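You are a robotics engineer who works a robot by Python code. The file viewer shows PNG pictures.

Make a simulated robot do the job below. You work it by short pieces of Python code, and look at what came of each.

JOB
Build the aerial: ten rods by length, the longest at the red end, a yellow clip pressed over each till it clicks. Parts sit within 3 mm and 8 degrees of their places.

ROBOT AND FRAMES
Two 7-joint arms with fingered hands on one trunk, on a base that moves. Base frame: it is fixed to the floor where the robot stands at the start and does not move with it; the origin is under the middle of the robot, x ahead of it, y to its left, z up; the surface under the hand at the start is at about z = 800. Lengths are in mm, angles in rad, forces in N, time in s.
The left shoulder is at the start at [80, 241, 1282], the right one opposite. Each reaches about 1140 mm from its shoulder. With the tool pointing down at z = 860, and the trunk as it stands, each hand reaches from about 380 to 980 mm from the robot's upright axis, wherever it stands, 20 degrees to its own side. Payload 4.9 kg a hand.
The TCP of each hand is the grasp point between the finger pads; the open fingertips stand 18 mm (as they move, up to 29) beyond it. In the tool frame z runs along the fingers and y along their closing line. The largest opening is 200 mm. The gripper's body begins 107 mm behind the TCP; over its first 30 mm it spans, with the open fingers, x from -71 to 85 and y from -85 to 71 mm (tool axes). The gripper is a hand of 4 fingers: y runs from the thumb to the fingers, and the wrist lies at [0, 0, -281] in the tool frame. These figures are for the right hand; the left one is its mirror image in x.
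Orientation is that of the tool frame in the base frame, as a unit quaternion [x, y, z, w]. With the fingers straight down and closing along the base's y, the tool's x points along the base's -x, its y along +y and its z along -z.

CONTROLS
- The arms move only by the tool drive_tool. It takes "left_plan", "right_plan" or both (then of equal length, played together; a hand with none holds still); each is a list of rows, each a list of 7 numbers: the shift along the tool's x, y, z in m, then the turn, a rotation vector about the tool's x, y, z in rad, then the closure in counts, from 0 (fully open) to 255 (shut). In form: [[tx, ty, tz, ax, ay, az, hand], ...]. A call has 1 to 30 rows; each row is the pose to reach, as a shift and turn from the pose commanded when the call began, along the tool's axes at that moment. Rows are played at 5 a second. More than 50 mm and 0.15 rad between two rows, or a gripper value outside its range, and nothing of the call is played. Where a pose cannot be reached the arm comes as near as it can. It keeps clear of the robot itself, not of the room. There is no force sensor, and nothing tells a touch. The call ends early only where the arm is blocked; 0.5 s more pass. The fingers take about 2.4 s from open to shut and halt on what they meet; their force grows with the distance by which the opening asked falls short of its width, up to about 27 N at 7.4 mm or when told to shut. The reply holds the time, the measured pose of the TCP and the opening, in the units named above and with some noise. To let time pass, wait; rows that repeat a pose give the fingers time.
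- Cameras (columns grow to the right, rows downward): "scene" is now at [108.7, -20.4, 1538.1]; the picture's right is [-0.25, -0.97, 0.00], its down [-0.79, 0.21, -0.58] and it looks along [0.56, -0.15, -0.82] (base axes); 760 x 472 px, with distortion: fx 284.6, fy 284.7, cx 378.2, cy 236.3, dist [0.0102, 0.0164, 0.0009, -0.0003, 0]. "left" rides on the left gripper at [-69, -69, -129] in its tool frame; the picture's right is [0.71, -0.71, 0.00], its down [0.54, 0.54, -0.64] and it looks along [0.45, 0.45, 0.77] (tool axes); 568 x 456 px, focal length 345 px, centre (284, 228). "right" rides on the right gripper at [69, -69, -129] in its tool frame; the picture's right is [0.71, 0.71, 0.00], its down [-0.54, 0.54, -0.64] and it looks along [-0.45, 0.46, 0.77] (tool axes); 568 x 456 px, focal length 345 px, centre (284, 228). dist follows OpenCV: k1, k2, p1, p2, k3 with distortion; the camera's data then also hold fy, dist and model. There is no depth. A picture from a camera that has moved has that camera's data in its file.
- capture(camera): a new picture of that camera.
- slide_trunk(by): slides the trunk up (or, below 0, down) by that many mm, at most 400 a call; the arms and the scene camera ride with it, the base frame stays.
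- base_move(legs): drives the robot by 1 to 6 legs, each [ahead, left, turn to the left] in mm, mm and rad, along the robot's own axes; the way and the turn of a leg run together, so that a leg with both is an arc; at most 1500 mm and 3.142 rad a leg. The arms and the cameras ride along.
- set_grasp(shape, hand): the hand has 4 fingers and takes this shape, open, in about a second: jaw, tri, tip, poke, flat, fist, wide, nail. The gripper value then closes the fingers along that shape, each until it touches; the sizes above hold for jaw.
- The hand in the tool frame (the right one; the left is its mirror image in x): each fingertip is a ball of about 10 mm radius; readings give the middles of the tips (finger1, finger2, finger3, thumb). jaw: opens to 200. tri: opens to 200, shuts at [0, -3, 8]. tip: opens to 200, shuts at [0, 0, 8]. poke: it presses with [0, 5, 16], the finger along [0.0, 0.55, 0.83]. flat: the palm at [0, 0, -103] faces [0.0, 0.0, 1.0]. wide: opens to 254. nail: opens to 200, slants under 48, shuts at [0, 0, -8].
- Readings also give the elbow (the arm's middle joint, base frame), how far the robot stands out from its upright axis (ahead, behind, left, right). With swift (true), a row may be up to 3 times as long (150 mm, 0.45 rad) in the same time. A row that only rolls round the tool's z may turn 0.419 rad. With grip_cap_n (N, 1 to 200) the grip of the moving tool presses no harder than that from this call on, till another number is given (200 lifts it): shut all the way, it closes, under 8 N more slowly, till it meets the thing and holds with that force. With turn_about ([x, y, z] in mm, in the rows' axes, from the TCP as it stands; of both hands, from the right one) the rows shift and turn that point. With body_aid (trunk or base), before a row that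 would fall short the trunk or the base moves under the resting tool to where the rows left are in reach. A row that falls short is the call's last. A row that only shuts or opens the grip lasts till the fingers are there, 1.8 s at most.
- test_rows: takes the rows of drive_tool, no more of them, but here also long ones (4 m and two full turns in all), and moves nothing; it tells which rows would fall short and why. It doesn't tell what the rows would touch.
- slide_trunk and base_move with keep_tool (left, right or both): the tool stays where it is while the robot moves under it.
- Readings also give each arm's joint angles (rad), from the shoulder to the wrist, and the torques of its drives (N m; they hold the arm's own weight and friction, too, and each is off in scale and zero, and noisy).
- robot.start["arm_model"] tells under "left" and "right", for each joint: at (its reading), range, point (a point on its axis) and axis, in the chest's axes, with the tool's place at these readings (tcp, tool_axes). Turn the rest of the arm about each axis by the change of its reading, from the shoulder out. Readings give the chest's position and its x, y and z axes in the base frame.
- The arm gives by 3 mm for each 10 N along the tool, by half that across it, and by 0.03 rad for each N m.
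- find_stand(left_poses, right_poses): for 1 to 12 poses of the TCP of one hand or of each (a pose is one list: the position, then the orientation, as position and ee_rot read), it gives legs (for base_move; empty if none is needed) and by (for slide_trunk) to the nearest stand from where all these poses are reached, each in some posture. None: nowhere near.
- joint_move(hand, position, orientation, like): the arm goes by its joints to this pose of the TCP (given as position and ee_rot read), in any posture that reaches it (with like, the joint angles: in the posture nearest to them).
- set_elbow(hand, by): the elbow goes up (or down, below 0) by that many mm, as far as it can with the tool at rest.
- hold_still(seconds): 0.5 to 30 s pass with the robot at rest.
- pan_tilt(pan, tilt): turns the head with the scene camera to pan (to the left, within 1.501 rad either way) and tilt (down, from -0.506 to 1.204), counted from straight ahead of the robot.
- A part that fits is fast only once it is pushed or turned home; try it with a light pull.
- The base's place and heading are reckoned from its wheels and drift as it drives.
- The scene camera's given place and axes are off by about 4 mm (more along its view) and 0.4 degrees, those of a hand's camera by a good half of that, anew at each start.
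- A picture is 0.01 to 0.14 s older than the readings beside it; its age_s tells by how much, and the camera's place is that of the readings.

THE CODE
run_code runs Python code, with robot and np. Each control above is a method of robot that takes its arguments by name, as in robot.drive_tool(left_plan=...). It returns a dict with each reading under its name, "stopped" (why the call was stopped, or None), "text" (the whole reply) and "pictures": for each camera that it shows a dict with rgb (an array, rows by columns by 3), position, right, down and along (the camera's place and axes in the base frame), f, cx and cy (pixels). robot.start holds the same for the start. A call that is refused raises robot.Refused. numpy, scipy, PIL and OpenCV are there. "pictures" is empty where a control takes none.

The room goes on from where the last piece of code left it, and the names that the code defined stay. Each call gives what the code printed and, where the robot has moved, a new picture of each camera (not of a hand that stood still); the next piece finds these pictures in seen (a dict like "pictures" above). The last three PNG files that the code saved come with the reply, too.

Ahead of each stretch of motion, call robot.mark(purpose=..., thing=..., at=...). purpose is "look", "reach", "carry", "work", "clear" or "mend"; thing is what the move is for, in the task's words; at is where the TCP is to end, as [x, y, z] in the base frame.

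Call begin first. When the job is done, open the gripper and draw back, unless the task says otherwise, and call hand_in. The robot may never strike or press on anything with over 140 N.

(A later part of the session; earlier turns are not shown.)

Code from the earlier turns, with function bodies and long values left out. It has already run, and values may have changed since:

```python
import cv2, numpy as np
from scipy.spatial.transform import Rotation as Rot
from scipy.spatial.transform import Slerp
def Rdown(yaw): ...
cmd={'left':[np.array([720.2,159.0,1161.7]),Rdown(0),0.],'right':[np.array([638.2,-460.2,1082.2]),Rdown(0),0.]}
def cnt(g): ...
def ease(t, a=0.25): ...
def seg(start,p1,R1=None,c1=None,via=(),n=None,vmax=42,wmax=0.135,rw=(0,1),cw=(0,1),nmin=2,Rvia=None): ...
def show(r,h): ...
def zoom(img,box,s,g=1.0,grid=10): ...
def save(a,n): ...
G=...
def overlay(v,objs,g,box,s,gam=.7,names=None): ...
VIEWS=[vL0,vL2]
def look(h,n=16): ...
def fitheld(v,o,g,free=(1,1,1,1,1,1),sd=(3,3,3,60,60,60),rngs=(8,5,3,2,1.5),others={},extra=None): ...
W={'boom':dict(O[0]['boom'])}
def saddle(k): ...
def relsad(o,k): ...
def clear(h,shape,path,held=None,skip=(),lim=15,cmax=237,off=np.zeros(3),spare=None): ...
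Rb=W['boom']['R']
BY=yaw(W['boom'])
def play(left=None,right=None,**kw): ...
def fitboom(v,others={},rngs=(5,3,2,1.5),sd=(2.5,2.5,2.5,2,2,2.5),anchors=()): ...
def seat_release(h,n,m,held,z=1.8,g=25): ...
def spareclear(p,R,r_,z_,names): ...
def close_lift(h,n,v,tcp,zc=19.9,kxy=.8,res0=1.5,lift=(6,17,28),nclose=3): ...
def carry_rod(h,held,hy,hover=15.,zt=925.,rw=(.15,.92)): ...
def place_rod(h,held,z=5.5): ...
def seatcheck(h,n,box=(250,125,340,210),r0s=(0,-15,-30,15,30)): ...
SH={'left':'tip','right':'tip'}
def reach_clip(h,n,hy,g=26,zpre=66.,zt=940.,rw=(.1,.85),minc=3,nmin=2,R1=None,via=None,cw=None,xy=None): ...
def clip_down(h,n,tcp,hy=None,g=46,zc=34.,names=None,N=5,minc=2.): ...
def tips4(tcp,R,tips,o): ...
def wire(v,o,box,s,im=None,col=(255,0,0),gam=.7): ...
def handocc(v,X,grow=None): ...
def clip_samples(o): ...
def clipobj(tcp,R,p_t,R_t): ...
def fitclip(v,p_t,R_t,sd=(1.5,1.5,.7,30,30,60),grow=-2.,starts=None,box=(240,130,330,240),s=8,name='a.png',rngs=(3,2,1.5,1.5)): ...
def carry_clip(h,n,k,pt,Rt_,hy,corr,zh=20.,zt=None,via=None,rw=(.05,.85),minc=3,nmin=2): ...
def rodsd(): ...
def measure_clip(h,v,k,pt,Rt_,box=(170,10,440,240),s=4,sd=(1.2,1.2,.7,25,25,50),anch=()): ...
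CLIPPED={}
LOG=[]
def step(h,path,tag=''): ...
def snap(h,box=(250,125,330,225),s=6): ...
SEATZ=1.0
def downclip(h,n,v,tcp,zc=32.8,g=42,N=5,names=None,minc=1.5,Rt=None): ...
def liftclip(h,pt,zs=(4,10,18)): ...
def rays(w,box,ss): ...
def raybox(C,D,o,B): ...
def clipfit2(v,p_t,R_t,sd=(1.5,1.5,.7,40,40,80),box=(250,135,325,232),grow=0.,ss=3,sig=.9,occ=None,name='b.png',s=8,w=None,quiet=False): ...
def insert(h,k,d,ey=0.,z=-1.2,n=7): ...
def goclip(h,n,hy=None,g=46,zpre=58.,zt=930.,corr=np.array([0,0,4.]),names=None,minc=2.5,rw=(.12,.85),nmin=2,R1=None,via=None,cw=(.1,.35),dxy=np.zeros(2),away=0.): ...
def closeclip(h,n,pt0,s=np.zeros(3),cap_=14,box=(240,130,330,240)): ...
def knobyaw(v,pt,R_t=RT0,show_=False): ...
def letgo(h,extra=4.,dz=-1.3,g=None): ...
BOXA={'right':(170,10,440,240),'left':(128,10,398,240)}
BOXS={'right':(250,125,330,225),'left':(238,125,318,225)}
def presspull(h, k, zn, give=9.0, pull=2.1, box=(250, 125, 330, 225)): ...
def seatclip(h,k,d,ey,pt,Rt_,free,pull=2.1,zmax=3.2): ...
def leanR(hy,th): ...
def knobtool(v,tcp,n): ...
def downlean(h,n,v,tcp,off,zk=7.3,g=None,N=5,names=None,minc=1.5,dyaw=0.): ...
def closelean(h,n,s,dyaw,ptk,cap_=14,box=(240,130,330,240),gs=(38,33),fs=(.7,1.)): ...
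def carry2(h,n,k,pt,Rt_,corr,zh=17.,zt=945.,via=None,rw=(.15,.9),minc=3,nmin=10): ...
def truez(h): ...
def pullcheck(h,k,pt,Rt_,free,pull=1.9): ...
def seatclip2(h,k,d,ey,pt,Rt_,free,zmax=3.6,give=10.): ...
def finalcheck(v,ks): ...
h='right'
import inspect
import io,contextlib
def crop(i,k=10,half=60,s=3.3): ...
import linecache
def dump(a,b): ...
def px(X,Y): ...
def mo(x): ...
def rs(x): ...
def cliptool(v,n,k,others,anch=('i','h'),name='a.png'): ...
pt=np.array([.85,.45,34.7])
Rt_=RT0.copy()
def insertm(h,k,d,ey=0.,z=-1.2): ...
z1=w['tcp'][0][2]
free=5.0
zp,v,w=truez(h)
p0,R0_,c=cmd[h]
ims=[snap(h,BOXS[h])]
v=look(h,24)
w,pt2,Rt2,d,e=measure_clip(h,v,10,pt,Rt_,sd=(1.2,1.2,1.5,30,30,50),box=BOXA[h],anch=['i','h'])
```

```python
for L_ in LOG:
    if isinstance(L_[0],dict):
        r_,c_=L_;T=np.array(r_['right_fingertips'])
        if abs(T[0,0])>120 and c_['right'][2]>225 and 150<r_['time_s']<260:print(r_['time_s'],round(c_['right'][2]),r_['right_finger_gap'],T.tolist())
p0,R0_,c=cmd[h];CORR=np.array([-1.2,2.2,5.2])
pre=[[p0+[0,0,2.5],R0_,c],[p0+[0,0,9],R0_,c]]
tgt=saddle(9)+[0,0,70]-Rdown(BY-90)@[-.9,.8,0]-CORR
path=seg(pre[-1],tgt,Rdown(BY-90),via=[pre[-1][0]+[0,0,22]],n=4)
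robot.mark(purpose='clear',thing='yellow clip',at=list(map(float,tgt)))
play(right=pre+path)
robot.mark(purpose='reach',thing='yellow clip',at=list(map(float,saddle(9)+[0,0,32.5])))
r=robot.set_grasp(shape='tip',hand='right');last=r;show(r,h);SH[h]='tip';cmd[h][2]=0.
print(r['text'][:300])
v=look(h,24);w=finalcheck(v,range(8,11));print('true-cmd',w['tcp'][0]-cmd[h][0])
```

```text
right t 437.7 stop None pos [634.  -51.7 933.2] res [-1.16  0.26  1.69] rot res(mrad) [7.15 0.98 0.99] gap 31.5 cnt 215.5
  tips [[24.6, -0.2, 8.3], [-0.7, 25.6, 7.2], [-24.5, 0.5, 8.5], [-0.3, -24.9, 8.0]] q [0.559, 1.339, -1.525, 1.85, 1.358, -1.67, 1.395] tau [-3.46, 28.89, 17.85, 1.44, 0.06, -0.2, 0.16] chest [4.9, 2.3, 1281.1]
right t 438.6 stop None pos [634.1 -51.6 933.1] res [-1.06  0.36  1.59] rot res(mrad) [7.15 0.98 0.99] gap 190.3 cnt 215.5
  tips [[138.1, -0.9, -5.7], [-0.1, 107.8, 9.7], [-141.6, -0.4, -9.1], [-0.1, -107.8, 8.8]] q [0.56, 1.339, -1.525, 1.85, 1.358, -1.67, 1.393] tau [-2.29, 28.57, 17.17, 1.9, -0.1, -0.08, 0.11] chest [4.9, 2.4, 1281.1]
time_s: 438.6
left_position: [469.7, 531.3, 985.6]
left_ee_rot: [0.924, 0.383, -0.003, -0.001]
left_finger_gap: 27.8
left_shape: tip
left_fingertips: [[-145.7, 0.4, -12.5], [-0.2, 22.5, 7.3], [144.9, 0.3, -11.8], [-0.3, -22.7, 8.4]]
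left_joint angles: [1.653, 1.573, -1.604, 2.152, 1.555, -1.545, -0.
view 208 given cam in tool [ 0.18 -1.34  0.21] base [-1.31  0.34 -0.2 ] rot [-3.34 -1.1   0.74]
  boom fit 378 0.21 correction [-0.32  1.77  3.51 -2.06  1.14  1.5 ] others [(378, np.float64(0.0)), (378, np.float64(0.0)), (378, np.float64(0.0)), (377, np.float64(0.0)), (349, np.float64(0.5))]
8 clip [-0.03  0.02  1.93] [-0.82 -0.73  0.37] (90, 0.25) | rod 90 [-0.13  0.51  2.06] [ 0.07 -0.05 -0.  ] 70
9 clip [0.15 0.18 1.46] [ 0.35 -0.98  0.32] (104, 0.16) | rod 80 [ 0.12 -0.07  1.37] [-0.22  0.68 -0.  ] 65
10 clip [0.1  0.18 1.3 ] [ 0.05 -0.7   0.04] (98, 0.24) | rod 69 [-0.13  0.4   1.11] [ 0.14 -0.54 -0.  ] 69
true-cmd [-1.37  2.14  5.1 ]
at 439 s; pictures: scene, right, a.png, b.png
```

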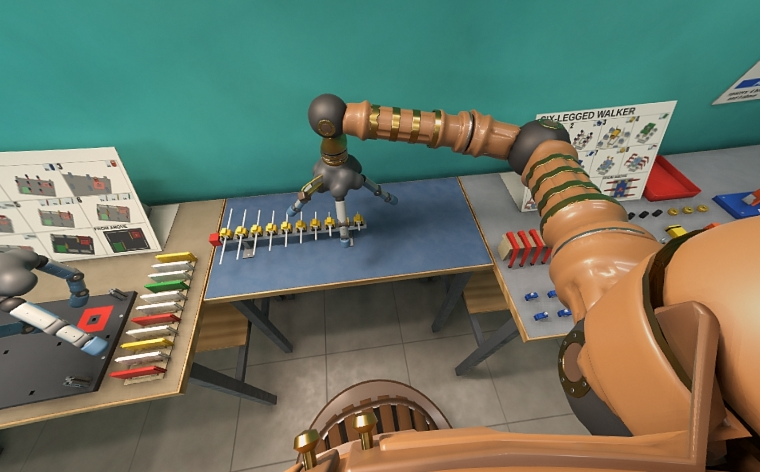

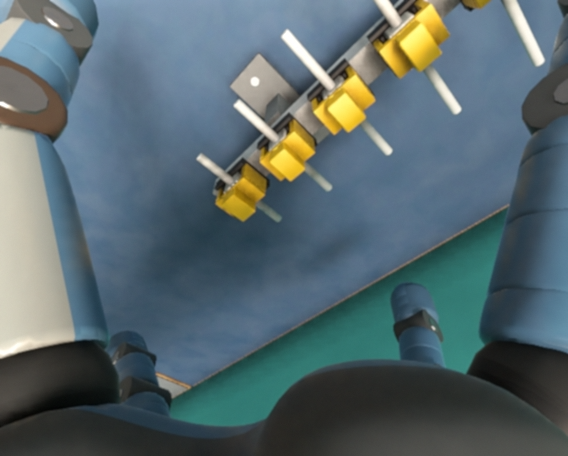

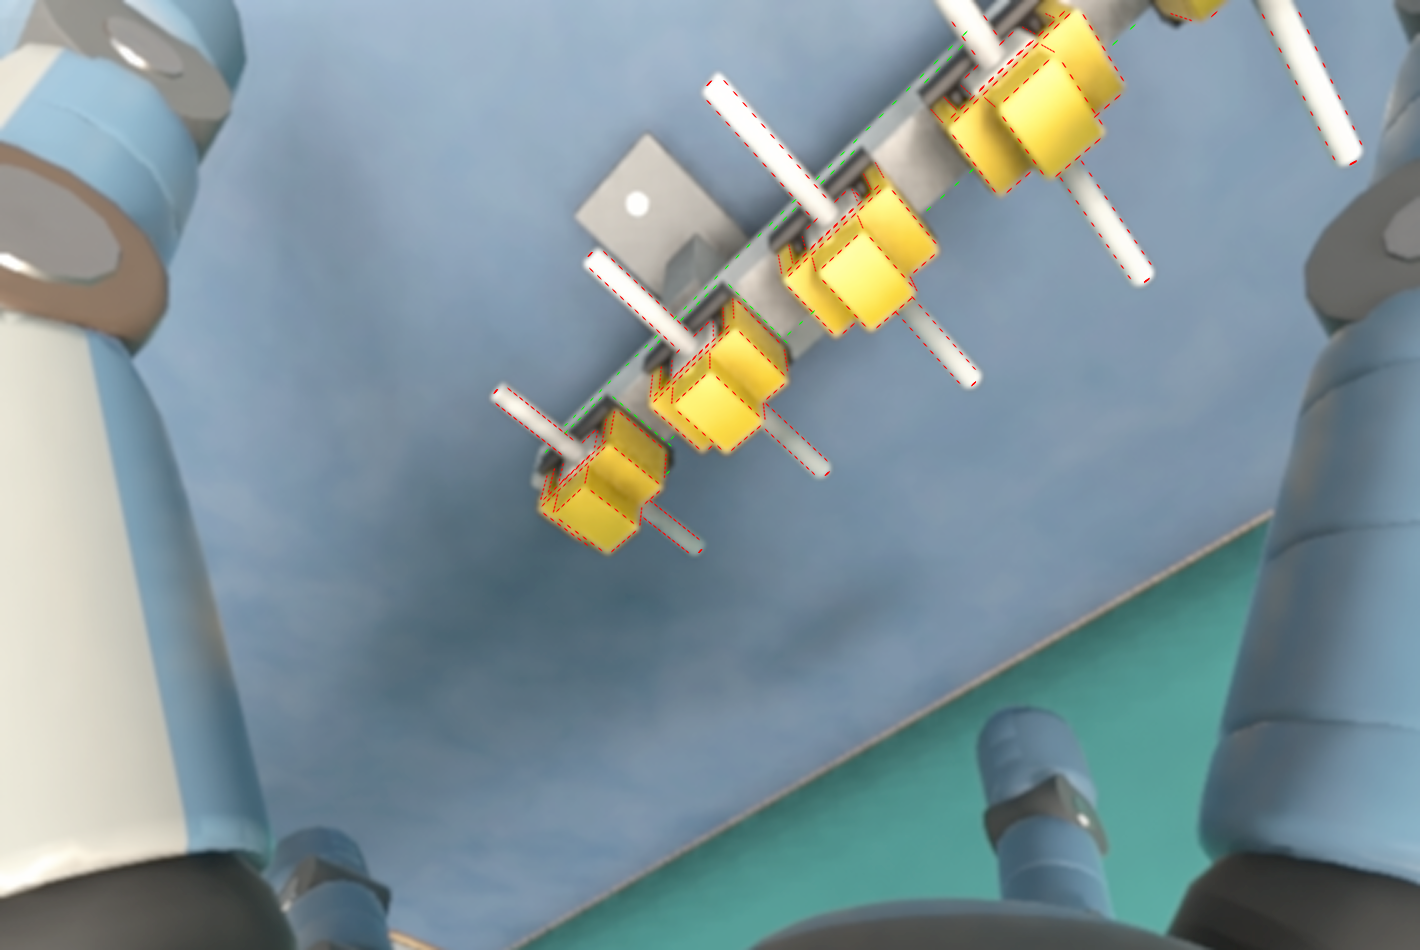

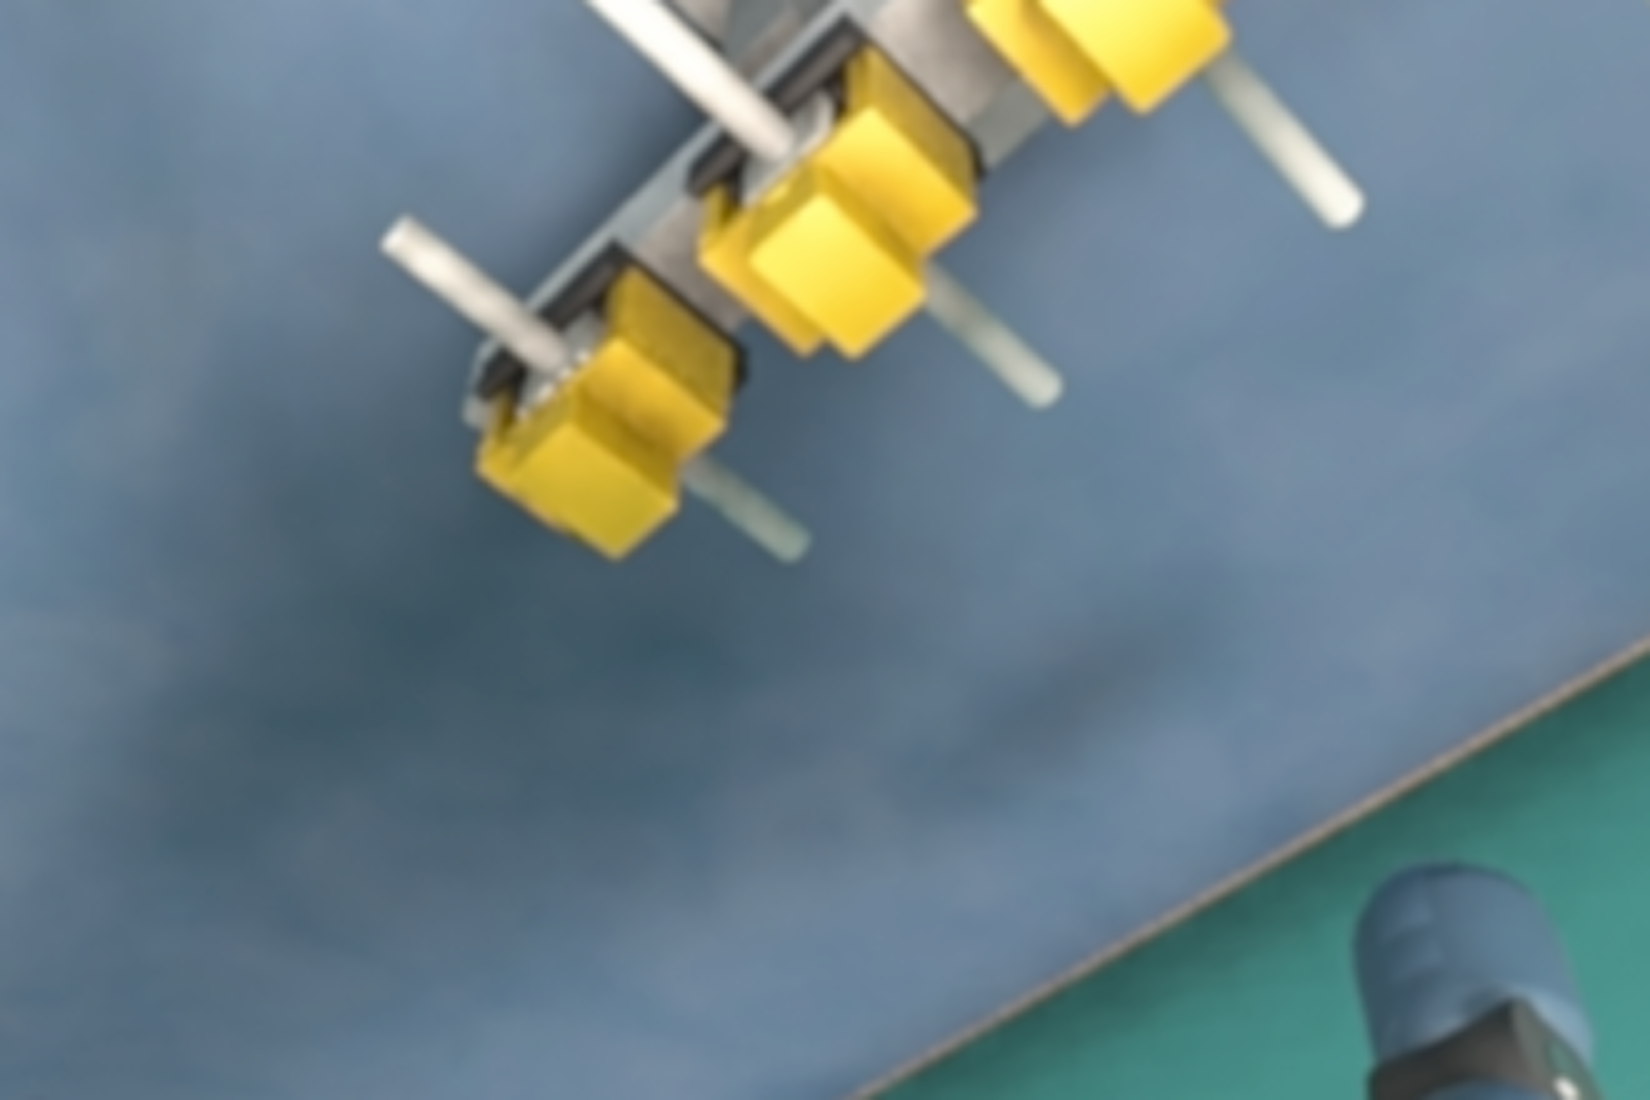

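```python
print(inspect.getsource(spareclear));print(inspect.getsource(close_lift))
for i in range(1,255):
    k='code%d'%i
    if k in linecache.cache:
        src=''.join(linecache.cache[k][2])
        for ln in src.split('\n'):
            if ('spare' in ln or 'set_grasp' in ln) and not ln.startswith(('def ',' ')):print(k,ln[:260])
print(VIEWS[100].keys())
for i,vv in enumerate(VIEWS[:116]):
    T=vv.get('tips')
    if T is not None and np.hypot(*np.array(T)[1,:2])<20:print(i,vv['hand'],np.round(np.array(T),0).tolist())
```

```text
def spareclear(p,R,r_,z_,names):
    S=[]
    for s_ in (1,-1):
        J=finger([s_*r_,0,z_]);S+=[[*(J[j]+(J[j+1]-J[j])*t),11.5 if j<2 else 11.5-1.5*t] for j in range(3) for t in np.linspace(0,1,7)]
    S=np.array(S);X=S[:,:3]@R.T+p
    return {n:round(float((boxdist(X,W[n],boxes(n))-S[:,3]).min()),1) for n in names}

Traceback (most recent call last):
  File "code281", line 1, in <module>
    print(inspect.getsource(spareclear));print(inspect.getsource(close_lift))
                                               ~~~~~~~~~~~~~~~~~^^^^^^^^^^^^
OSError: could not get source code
at 439 s; pictures: none, as the robot has not moved
```

```python
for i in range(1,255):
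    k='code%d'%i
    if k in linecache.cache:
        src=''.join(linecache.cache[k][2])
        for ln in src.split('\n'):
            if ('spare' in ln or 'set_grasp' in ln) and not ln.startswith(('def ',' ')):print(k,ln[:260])
print(VIEWS[100].keys())
for i,vv in enumerate(VIEWS[:116]):
    T=vv.get('tips')
    if T is not None and np.hypot(*np.array(T)[1,:2])<20:print(i,vv['hand'],np.round(np.array(T),0).astype(int).tolist())
```

```text
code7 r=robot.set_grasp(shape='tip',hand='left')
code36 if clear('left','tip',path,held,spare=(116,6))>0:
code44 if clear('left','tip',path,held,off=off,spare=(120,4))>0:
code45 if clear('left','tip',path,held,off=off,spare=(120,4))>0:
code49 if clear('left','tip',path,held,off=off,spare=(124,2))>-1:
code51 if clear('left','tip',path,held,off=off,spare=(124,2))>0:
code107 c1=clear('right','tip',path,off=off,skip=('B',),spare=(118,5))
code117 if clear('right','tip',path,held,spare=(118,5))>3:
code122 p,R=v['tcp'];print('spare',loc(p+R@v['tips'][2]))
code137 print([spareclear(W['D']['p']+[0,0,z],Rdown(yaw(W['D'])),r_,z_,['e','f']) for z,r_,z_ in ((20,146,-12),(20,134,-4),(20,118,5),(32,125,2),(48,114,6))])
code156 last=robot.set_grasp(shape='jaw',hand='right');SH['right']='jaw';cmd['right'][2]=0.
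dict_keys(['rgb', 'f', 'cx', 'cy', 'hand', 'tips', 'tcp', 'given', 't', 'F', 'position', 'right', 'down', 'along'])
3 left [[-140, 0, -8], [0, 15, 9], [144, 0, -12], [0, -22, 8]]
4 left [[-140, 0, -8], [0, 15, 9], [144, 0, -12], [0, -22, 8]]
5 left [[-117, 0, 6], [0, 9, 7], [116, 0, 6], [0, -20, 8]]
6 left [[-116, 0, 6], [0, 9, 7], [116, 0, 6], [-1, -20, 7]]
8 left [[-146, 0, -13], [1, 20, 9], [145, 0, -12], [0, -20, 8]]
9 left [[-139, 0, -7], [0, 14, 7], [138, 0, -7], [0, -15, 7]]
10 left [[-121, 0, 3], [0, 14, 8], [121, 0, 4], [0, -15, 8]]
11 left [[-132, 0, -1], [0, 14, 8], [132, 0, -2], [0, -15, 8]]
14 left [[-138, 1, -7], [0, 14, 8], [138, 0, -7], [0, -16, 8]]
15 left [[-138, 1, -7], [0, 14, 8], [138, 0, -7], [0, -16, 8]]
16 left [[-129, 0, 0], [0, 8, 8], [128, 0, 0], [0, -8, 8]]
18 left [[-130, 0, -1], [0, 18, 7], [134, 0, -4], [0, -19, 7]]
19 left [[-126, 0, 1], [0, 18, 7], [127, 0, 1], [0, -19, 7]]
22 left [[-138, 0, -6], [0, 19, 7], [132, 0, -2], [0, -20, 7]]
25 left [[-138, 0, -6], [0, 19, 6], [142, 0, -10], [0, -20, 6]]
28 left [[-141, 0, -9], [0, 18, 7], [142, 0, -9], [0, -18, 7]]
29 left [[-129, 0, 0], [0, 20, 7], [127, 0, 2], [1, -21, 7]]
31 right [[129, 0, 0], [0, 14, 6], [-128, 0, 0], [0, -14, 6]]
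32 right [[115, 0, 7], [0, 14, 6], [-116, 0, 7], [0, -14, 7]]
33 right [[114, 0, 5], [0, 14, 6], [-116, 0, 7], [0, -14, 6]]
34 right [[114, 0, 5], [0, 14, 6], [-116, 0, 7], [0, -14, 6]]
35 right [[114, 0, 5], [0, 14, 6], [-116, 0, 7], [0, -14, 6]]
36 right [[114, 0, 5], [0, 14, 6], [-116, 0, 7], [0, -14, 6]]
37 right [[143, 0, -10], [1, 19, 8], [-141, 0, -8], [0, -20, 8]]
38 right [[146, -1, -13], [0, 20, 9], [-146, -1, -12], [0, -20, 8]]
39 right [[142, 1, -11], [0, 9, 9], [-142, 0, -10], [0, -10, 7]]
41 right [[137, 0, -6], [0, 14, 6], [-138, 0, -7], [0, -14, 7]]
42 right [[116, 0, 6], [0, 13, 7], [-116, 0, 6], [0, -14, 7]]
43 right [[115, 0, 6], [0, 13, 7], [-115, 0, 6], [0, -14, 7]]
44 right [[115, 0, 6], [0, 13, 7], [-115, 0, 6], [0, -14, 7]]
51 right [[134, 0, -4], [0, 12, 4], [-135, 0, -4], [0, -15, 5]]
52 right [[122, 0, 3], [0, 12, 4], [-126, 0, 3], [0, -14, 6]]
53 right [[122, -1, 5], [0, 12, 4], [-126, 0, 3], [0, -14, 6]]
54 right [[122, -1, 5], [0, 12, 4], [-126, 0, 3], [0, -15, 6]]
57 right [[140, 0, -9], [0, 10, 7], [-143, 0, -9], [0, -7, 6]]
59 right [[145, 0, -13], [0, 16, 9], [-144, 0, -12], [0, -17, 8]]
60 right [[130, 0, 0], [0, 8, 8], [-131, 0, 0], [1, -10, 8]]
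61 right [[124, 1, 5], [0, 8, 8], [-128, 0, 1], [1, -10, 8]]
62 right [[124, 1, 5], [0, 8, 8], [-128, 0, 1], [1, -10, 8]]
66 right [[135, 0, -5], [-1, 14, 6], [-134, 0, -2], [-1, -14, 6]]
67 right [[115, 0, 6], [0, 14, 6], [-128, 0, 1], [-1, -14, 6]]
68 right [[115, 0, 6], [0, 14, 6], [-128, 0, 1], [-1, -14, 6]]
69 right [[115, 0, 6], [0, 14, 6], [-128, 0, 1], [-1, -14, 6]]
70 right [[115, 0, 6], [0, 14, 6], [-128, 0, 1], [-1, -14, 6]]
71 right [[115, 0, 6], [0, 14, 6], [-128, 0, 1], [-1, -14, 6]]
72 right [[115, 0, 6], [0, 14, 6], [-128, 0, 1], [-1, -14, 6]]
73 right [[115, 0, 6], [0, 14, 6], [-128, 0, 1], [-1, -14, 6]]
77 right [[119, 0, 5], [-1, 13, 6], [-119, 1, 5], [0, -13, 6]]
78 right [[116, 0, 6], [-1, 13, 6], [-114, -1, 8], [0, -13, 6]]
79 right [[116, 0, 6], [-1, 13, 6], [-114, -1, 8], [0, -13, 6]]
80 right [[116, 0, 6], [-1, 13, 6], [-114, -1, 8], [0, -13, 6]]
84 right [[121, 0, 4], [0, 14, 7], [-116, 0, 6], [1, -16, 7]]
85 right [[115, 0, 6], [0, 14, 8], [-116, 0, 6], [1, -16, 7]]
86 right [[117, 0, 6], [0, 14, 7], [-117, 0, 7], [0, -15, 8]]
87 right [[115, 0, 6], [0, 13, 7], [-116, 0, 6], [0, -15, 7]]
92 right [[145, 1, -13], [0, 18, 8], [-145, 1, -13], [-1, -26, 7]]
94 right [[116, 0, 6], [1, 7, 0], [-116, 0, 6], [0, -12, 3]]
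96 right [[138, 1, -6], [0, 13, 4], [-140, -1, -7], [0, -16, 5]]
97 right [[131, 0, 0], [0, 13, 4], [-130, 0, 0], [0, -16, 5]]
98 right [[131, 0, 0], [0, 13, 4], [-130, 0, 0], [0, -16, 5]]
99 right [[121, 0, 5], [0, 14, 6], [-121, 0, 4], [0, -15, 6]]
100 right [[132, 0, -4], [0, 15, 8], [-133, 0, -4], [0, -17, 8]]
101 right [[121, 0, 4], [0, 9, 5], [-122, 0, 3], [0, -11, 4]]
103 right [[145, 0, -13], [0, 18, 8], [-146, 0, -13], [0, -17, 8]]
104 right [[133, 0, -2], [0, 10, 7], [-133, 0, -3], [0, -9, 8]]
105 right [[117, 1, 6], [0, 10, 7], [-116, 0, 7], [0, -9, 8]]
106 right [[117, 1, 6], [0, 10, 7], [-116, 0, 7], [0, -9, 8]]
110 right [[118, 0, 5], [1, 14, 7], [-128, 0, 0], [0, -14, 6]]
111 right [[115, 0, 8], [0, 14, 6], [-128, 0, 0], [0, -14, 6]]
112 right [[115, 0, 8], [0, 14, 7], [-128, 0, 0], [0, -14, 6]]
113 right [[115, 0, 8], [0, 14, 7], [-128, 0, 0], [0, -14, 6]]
at 439 s; pictures: none, as the robot has not moved
```

```python
RP=Rdown(BY-90+13);ZP=32.5;KC=np.array([-.6,.6,0])
corr=np.array([-1.37,2.0,5.2])
tgt=saddle(9)+[0,0,ZP]-RP@KC-corr
p0,R0_,c=cmd[h]
N=10;path=[]
sl=Slerp([0,1],Rot.from_matrix([R0_,RP]))
for i in range(1,N+1):
    t=i/N;u=float(ease(np.array([t]))[0])
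    path.append([p0+(tgt-p0)*u,sl(min(1,u*1.4)).as_matrix(),cnt(48)*min(1,t/.9)])
for sp in ((146,-12),(130,0),(115,7)):m=clear(h,'tip',path,off=-corr,spare=sp,lim=12)
if m>2.5:
    robot.mark(purpose='reach',thing='yellow clip',at=list(map(float,saddle(9)+[0,0,ZP])))
    play(right=path,grip_cap_n=200);v=look(h,24)
    OA=dict(rodsd(),**{n:W[n] for n in CLIPPED.values()})
    w=fitboom(v,others=OA,anchors=['j','i','h','g'])
    print('tcp rel saddle',Rb.T@(w['tcp'][0]-saddle(9)),'true-cmd',w['tcp'][0]-cmd[h][0])
    save(overlay(w,dict(OA,boom=W['boom']),G,(170,10,440,260),4),'a.png')
```

```text
right rows 10 clearance {'H': (6.1, 9, (0, -34, 8))}
right rows 10 clearance {'H': (6.1, 9, (0, -34, 8)), 'f': (11.6, 9, (130, 0, 0))}
right rows 10 clearance {'f': (9.0, 9, (115, 0, 7)), 'H': (6.1, 9, (0, -34, 8)), 'I': (10.1, 9, (115, 0, 7))}
right t 441.2 stop None pos [635.8 -53.1 894.9] res [ 0.45 -0.88  0.89] rot res(mrad) [ 4.31 -1.19  1.98] gap 57.0 cnt 193.8
  tips [[146.2, 0.3, -13.3], [0.1, 36.1, 8.4], [-141.6, -0.4, -9.1], [0.0, -41.9, 7.8]] q [0.562, 1.319, -1.587, 1.831, 1.319, -1.613, 1.159] tau [-3.1, 27.48, 18.25, 2.95, -0.05, -0.16, 0.12] chest [4.4, 2.4, 1280.5]
view 209 given cam in tool [ 2.76 -0.75 -1.02] base [-1.04  2.66  1.03] rot [-1.9  -1.39 -0.56]
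  boom fit 475 0.19 correction [-1.76  3.05  4.22 -1.14  0.37  1.22] others [(475, np.float64(0.0)), (435, np.float64(0.1)), (328, np.float64(2.2)), (195, np.float64(5.1)), (160, np.float64(5.4))]
tcp rel saddle [-0.69  0.63 32.41] true-cmd [-1.32  2.18  5.11]
at 441 s; pictures: scene, right, a.png
```

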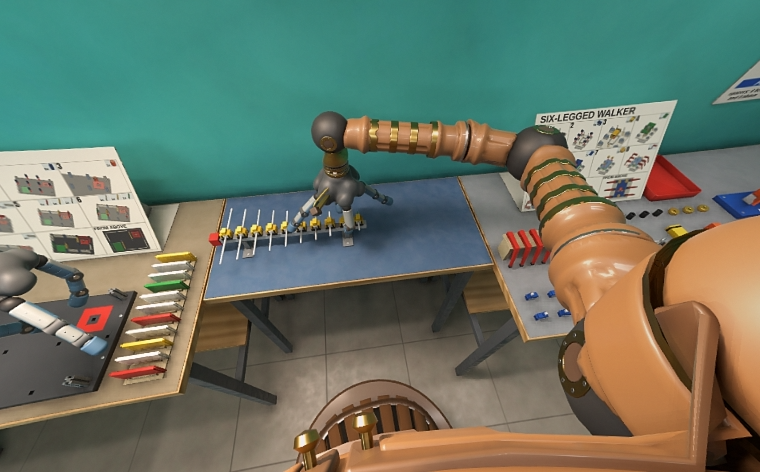

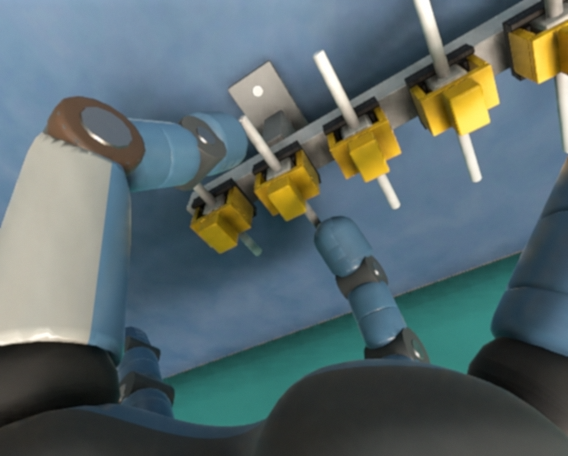

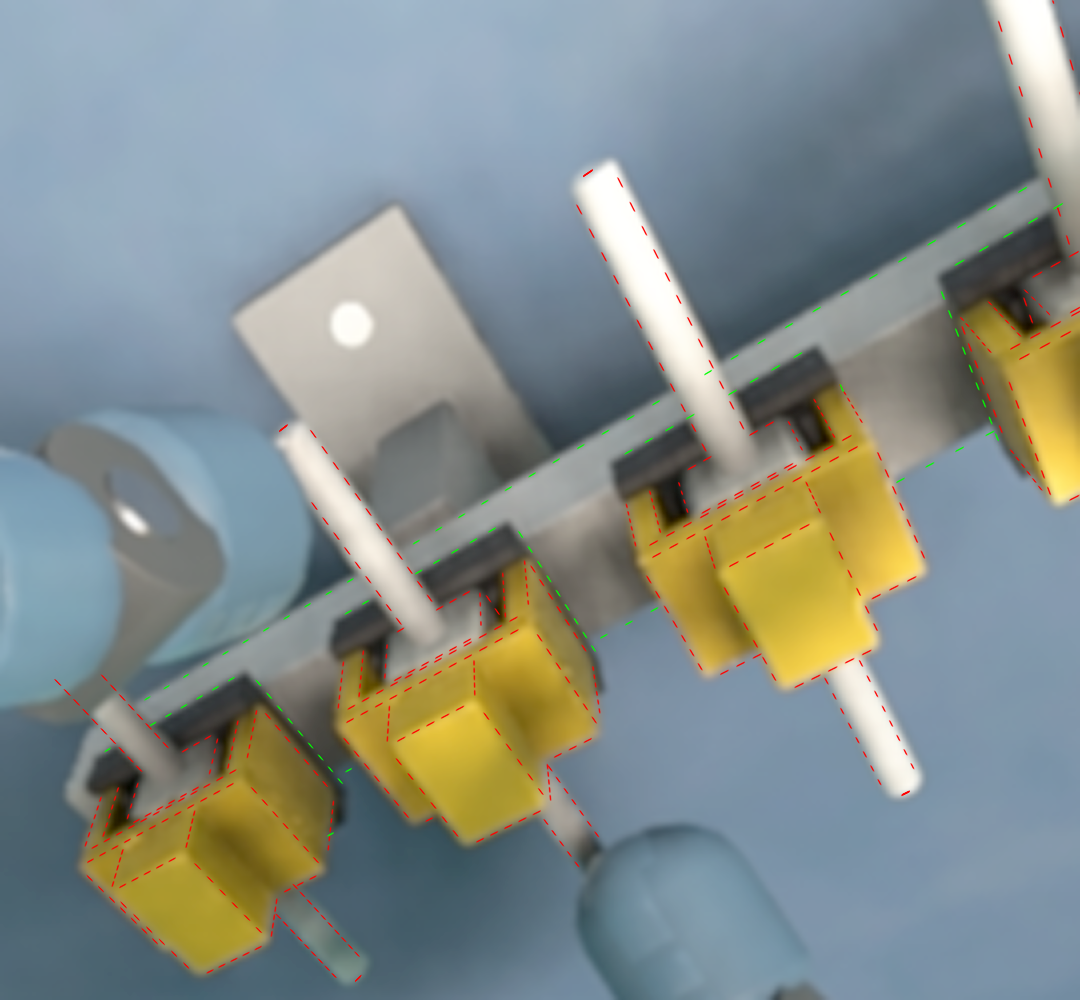

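```python
p0,R0_,c=cmd[h]
robot.mark(purpose='reach',thing='yellow clip',at=list(map(float,saddle(9)+[0,0,ZP])))
r=play(right=[[p0,R0_,cnt(8)]],grip_cap_n=4)
vA=look(h,24);save(zoom(vA['rgb'],(200,90,400,270),5,.7),'a.png')
```

```text
right t 442.8 stop None pos [636.2 -51.3 896.5] res [0.85 0.92 2.49] rot res(mrad) [ 4.31 -1.19  1.98] gap 11.0 cnt 244.8
  tips [[136.1, -0.4, -4.8], [-0.4, 15.9, 8.5], [-135.3, -0.5, -4.6], [-0.5, -18.1, 8.9]] q [0.562, 1.319, -1.587, 1.831, 1.321, -1.614, 1.159] tau [-3.43, 28.38, 16.98, 1.72, -0.04, -0.27, 0.05] chest [4.1, 2.4, 1280.6]
view 210 given cam in tool [ 0.87 -0.95 -0.43] base [-1.04  0.76  0.43] rot [ 0.4  -0.6   0.72]
at 443 s; pictures: scene, right, a.png
```

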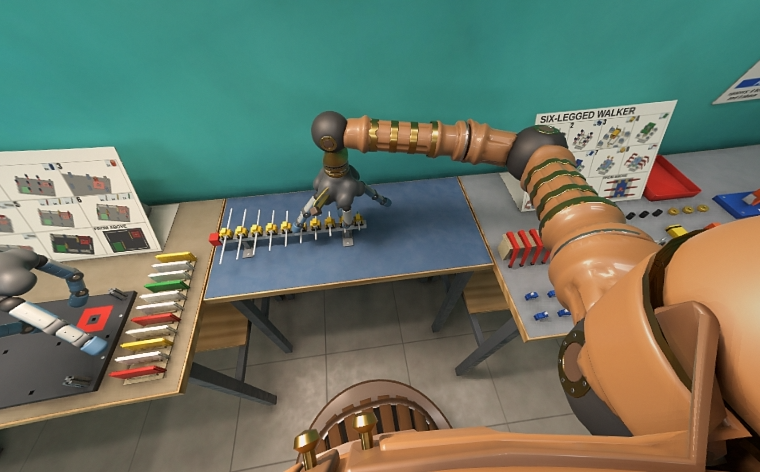

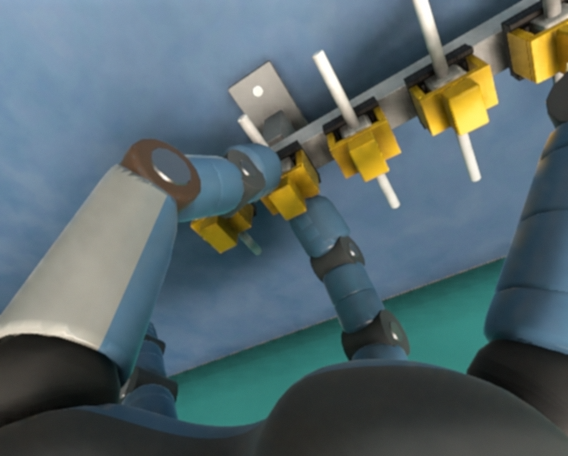

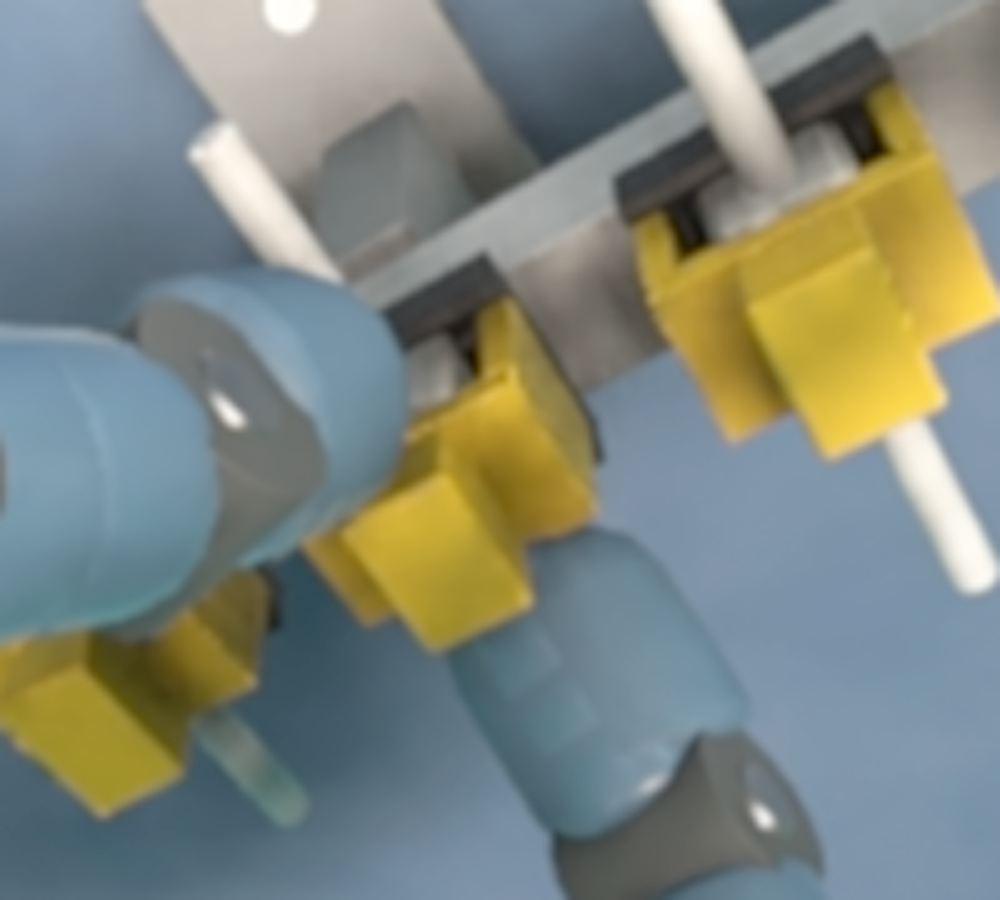

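```python
def clipz(v,k):
    n=CLIPPED[k];an=[CLIPPED[j] for j in (k+1,k-1,k-2) if j in CLIPPED]
    with contextlib.redirect_stdout(io.StringIO()):
        w=fitboom(v,others=OA,anchors=an)
        oth=dict({a:b for a,b in OA.items() if a!=n},boom=W['boom'])
        o=fitheld(w,W[n],G,sd=(.4,.3,3,40,40,40),rngs=(5,3,2,1.5),others=oth)
    return w,*relsad(o,k)
def lightpull(k,vA,up=2.8):
    p0,R0_,c=cmd[h];wA,dA,eA=clipz(vA,k);tA=np.array(last['right_joint torques'])
    robot.mark(purpose='work',thing='yellow clip',at=list(map(float,saddle(k)+[0,0,ZP+up])))
    play(right=[[p0+[0,0,z],R0_,c] for z in (up*.55,up)])
    vB=look(h,24);wB,dB,eB=clipz(vB,k)
    print('clip',k,'before',dA,eA,'pulled',dB,eB,'\n hand rose %.2f of %.1f, clip rose %.2f'%(wB['tcp'][0][2]-wA['tcp'][0][2],up,dB[2]-dA[2]),'dtau',(np.array(last['right_joint torques'])-tA)[:4])
    bx=(235,120,345,235)
    save(np.hstack([zoom(x['rgb'],bx,7,.7) for x in (vA,vB)]),'a.png');return wA,wB,dB[2]-dA[2]
wA,wB,rise=lightpull(9,vA)
```

```text
right t 443.6 stop None pos [636.3 -51.4 896.9] res [0.95 0.82 0.09] rot res(mrad) [ 4.31 -1.19  1.98] gap 12.7 cnt 244.8
  tips [[127.4, -0.2, 0.8], [-0.4, 15.9, 8.5], [-129.3, 0.1, 0.6], [-0.5, -18.1, 8.9]] q [0.562, 1.319, -1.585, 1.833, 1.321, -1.614, 1.161] tau [-2.96, 29.64, 18.25, 3.02, 0.31, -0.47, 0.12] chest [4.8, 2.6, 1280.5]
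view 211 given cam in tool [ 0.87 -0.95 -0.33] base [-1.04  0.76  0.33] rot [ 0.49 -0.87  0.58]
clip 9 before [0.02 0.11 0.46] [0.01 0.1  0.53] pulled [-0.05  0.06  0.18] [ 0.25 -0.73  0.48] 
 hand rose 0.34 of 2.8, clip rose -0.28 dtau [0.47 1.26 1.27 1.3 ]
at 444 s; pictures: scene, a.png
```

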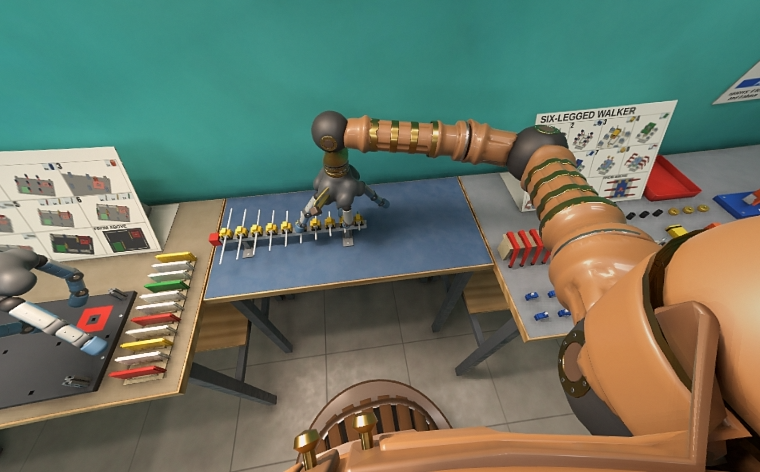

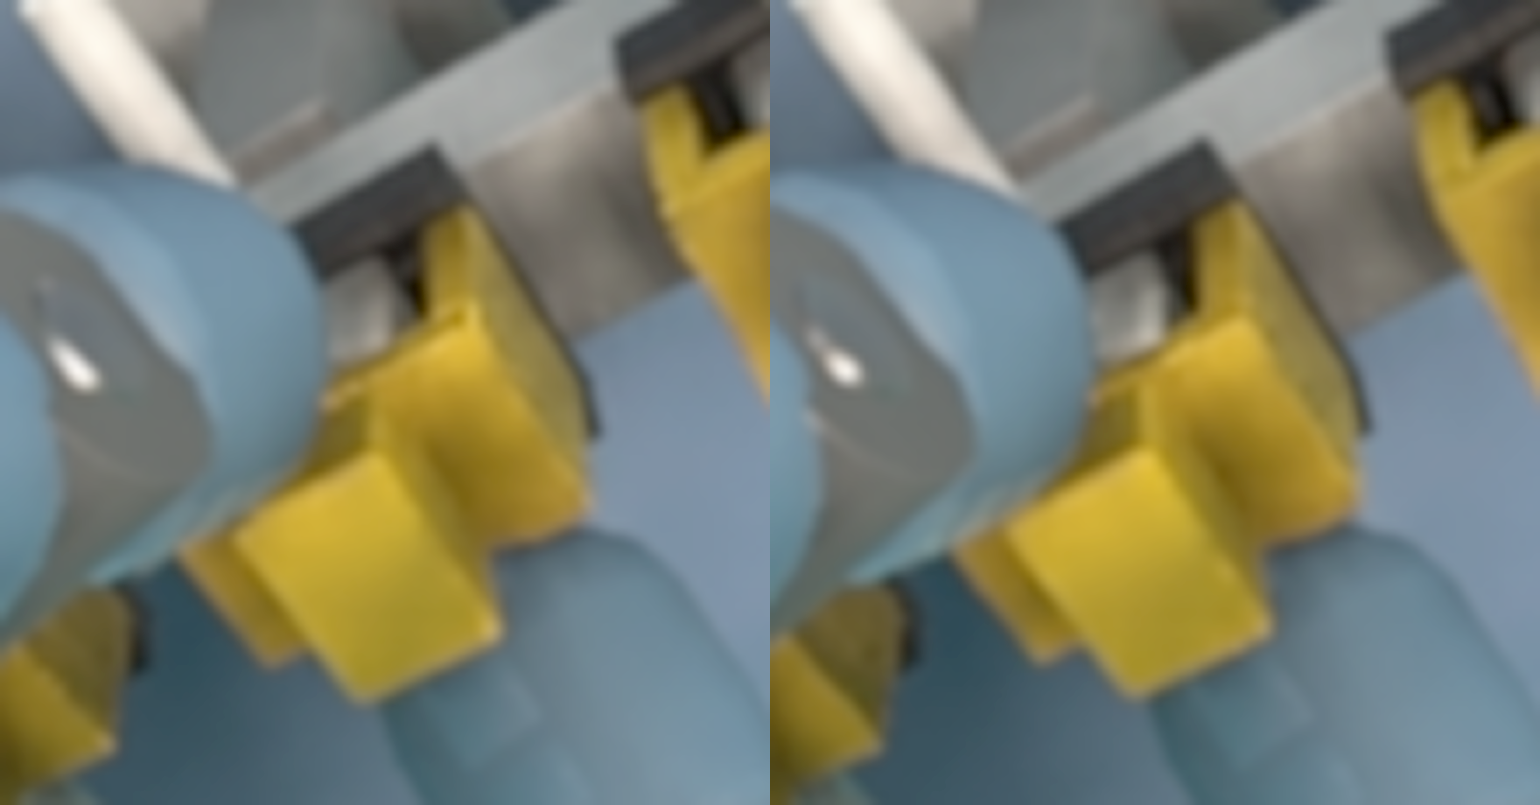

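```python
def hop(k,corr,g=36):
    p0,R0_,c=cmd[h];tgt=saddle(k)+[0,0,ZP]-RP@KC-corr
    pre=[[p0,R0_,cnt(g)]]
    path=seg(pre[-1],tgt,RP,via=[p0+(tgt-p0)*.15+[0,0,5],tgt+(p0-tgt)*.15+[0,0,8]],n=4)
    sv=cmd[h];cmd[h]=pre[-1]
    with contextlib.redirect_stdout(io.StringIO()):m=min(clear(h,'tip',path,off=-corr,spare=sp,lim=12) for sp in ((146,-12),(130,0)))
    cmd[h]=sv;print('least clearance',m);assert m>2.5
    robot.mark(purpose='reach',thing='yellow clip',at=list(map(float,saddle(k)+[0,0,ZP])))
    play(right=pre+path+[[tgt,RP,cnt(8)]],grip_cap_n=4)
    return look(h,24)
def check(k,corr,up=2.3):
    vA=hop(k,corr);T=np.array(last['right_fingertips']);s=T[1,1]-T[3,1];print('tips apart',s)
    assert 29<s<36.5
    with contextlib.redirect_stdout(io.StringIO()):w,d,e=clipz(vA,k)
    c2=w['tcp'][0]-cmd[h][0];print('tcp rel saddle',Rb.T@(w['tcp'][0]-saddle(k)),'true-cmd',c2)
    wA,wB,rise=lightpull(k,vA,up)
    return .5*corr+.5*c2,rise,wB['tcp'][0][2]-wA['tcp'][0][2]
corr,rise,hr=check(8,np.array([-1.32,2.18,5.2]))
```

```text
least clearance 5.7
right t 447.1 stop None pos [640.9 -12.  895.3] res [ 0.51 -1.33  1.29] rot res(mrad) [ 4.31 -1.19  1.98] gap 16.0 cnt 244.8
  tips [[134.7, 0.0, -4.7], [-0.5, 17.5, 8.1], [-137.0, 0.2, -5.9], [-0.6, -18.3, 7.6]] q [0.471, 1.314, -1.576, 1.772, 1.316, -1.611, 1.189] tau [-2.79, 28.52, 17.53, 2.1, 0.02, -0.14, -0.04] chest [5.4, 3.4, 1282.5]
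view 212 given cam in tool [ 3.12 -0.3  -2.81] base [-0.64  3.06  2.83] rot [-0.82 -1.07  0.33]
tips apart 35.8
tcp rel saddle [-1.22 -0.2  32.83] true-cmd [-1.89  1.59  5.53]
right t 448.0 stop None pos [639.9 -11.3 897.3] res [-0.49 -0.63  0.99] rot res(mrad) [2.82 0.15 1.98] gap 16.9 cnt 244.8
  tips [[128.7, -0.2, -1.5], [-0.5, 17.5, 8.1], [-132.5, 0.3, -1.9], [-0.6, -18.3, 7.6]] q [0.471, 1.316, -1.574, 1.77, 1.318, -1.613, 1.187] tau [-2.47, 30.02, 18.54, 1.85, -0.28, -0.08, 0.1] chest [5.5, 3.4, 1282.4]
view 213 given cam in tool [ 0.94 -0.61 -0.91] base [-0.71  0.87  0.92] rot [-0.69 -0.97 -1.48]
clip 8 before [-0.08  0.02  0.21] [-0.04 -0.05  0.27] pulled [-0.05  0.02  0.04] [0.35 0.49 0.36] 
 hand rose 0.58 of 2.3, clip rose -0.17 dtau [ 0.32  1.5   1.01 -0.25]
at 448 s; pictures: scene, right, a.png
```

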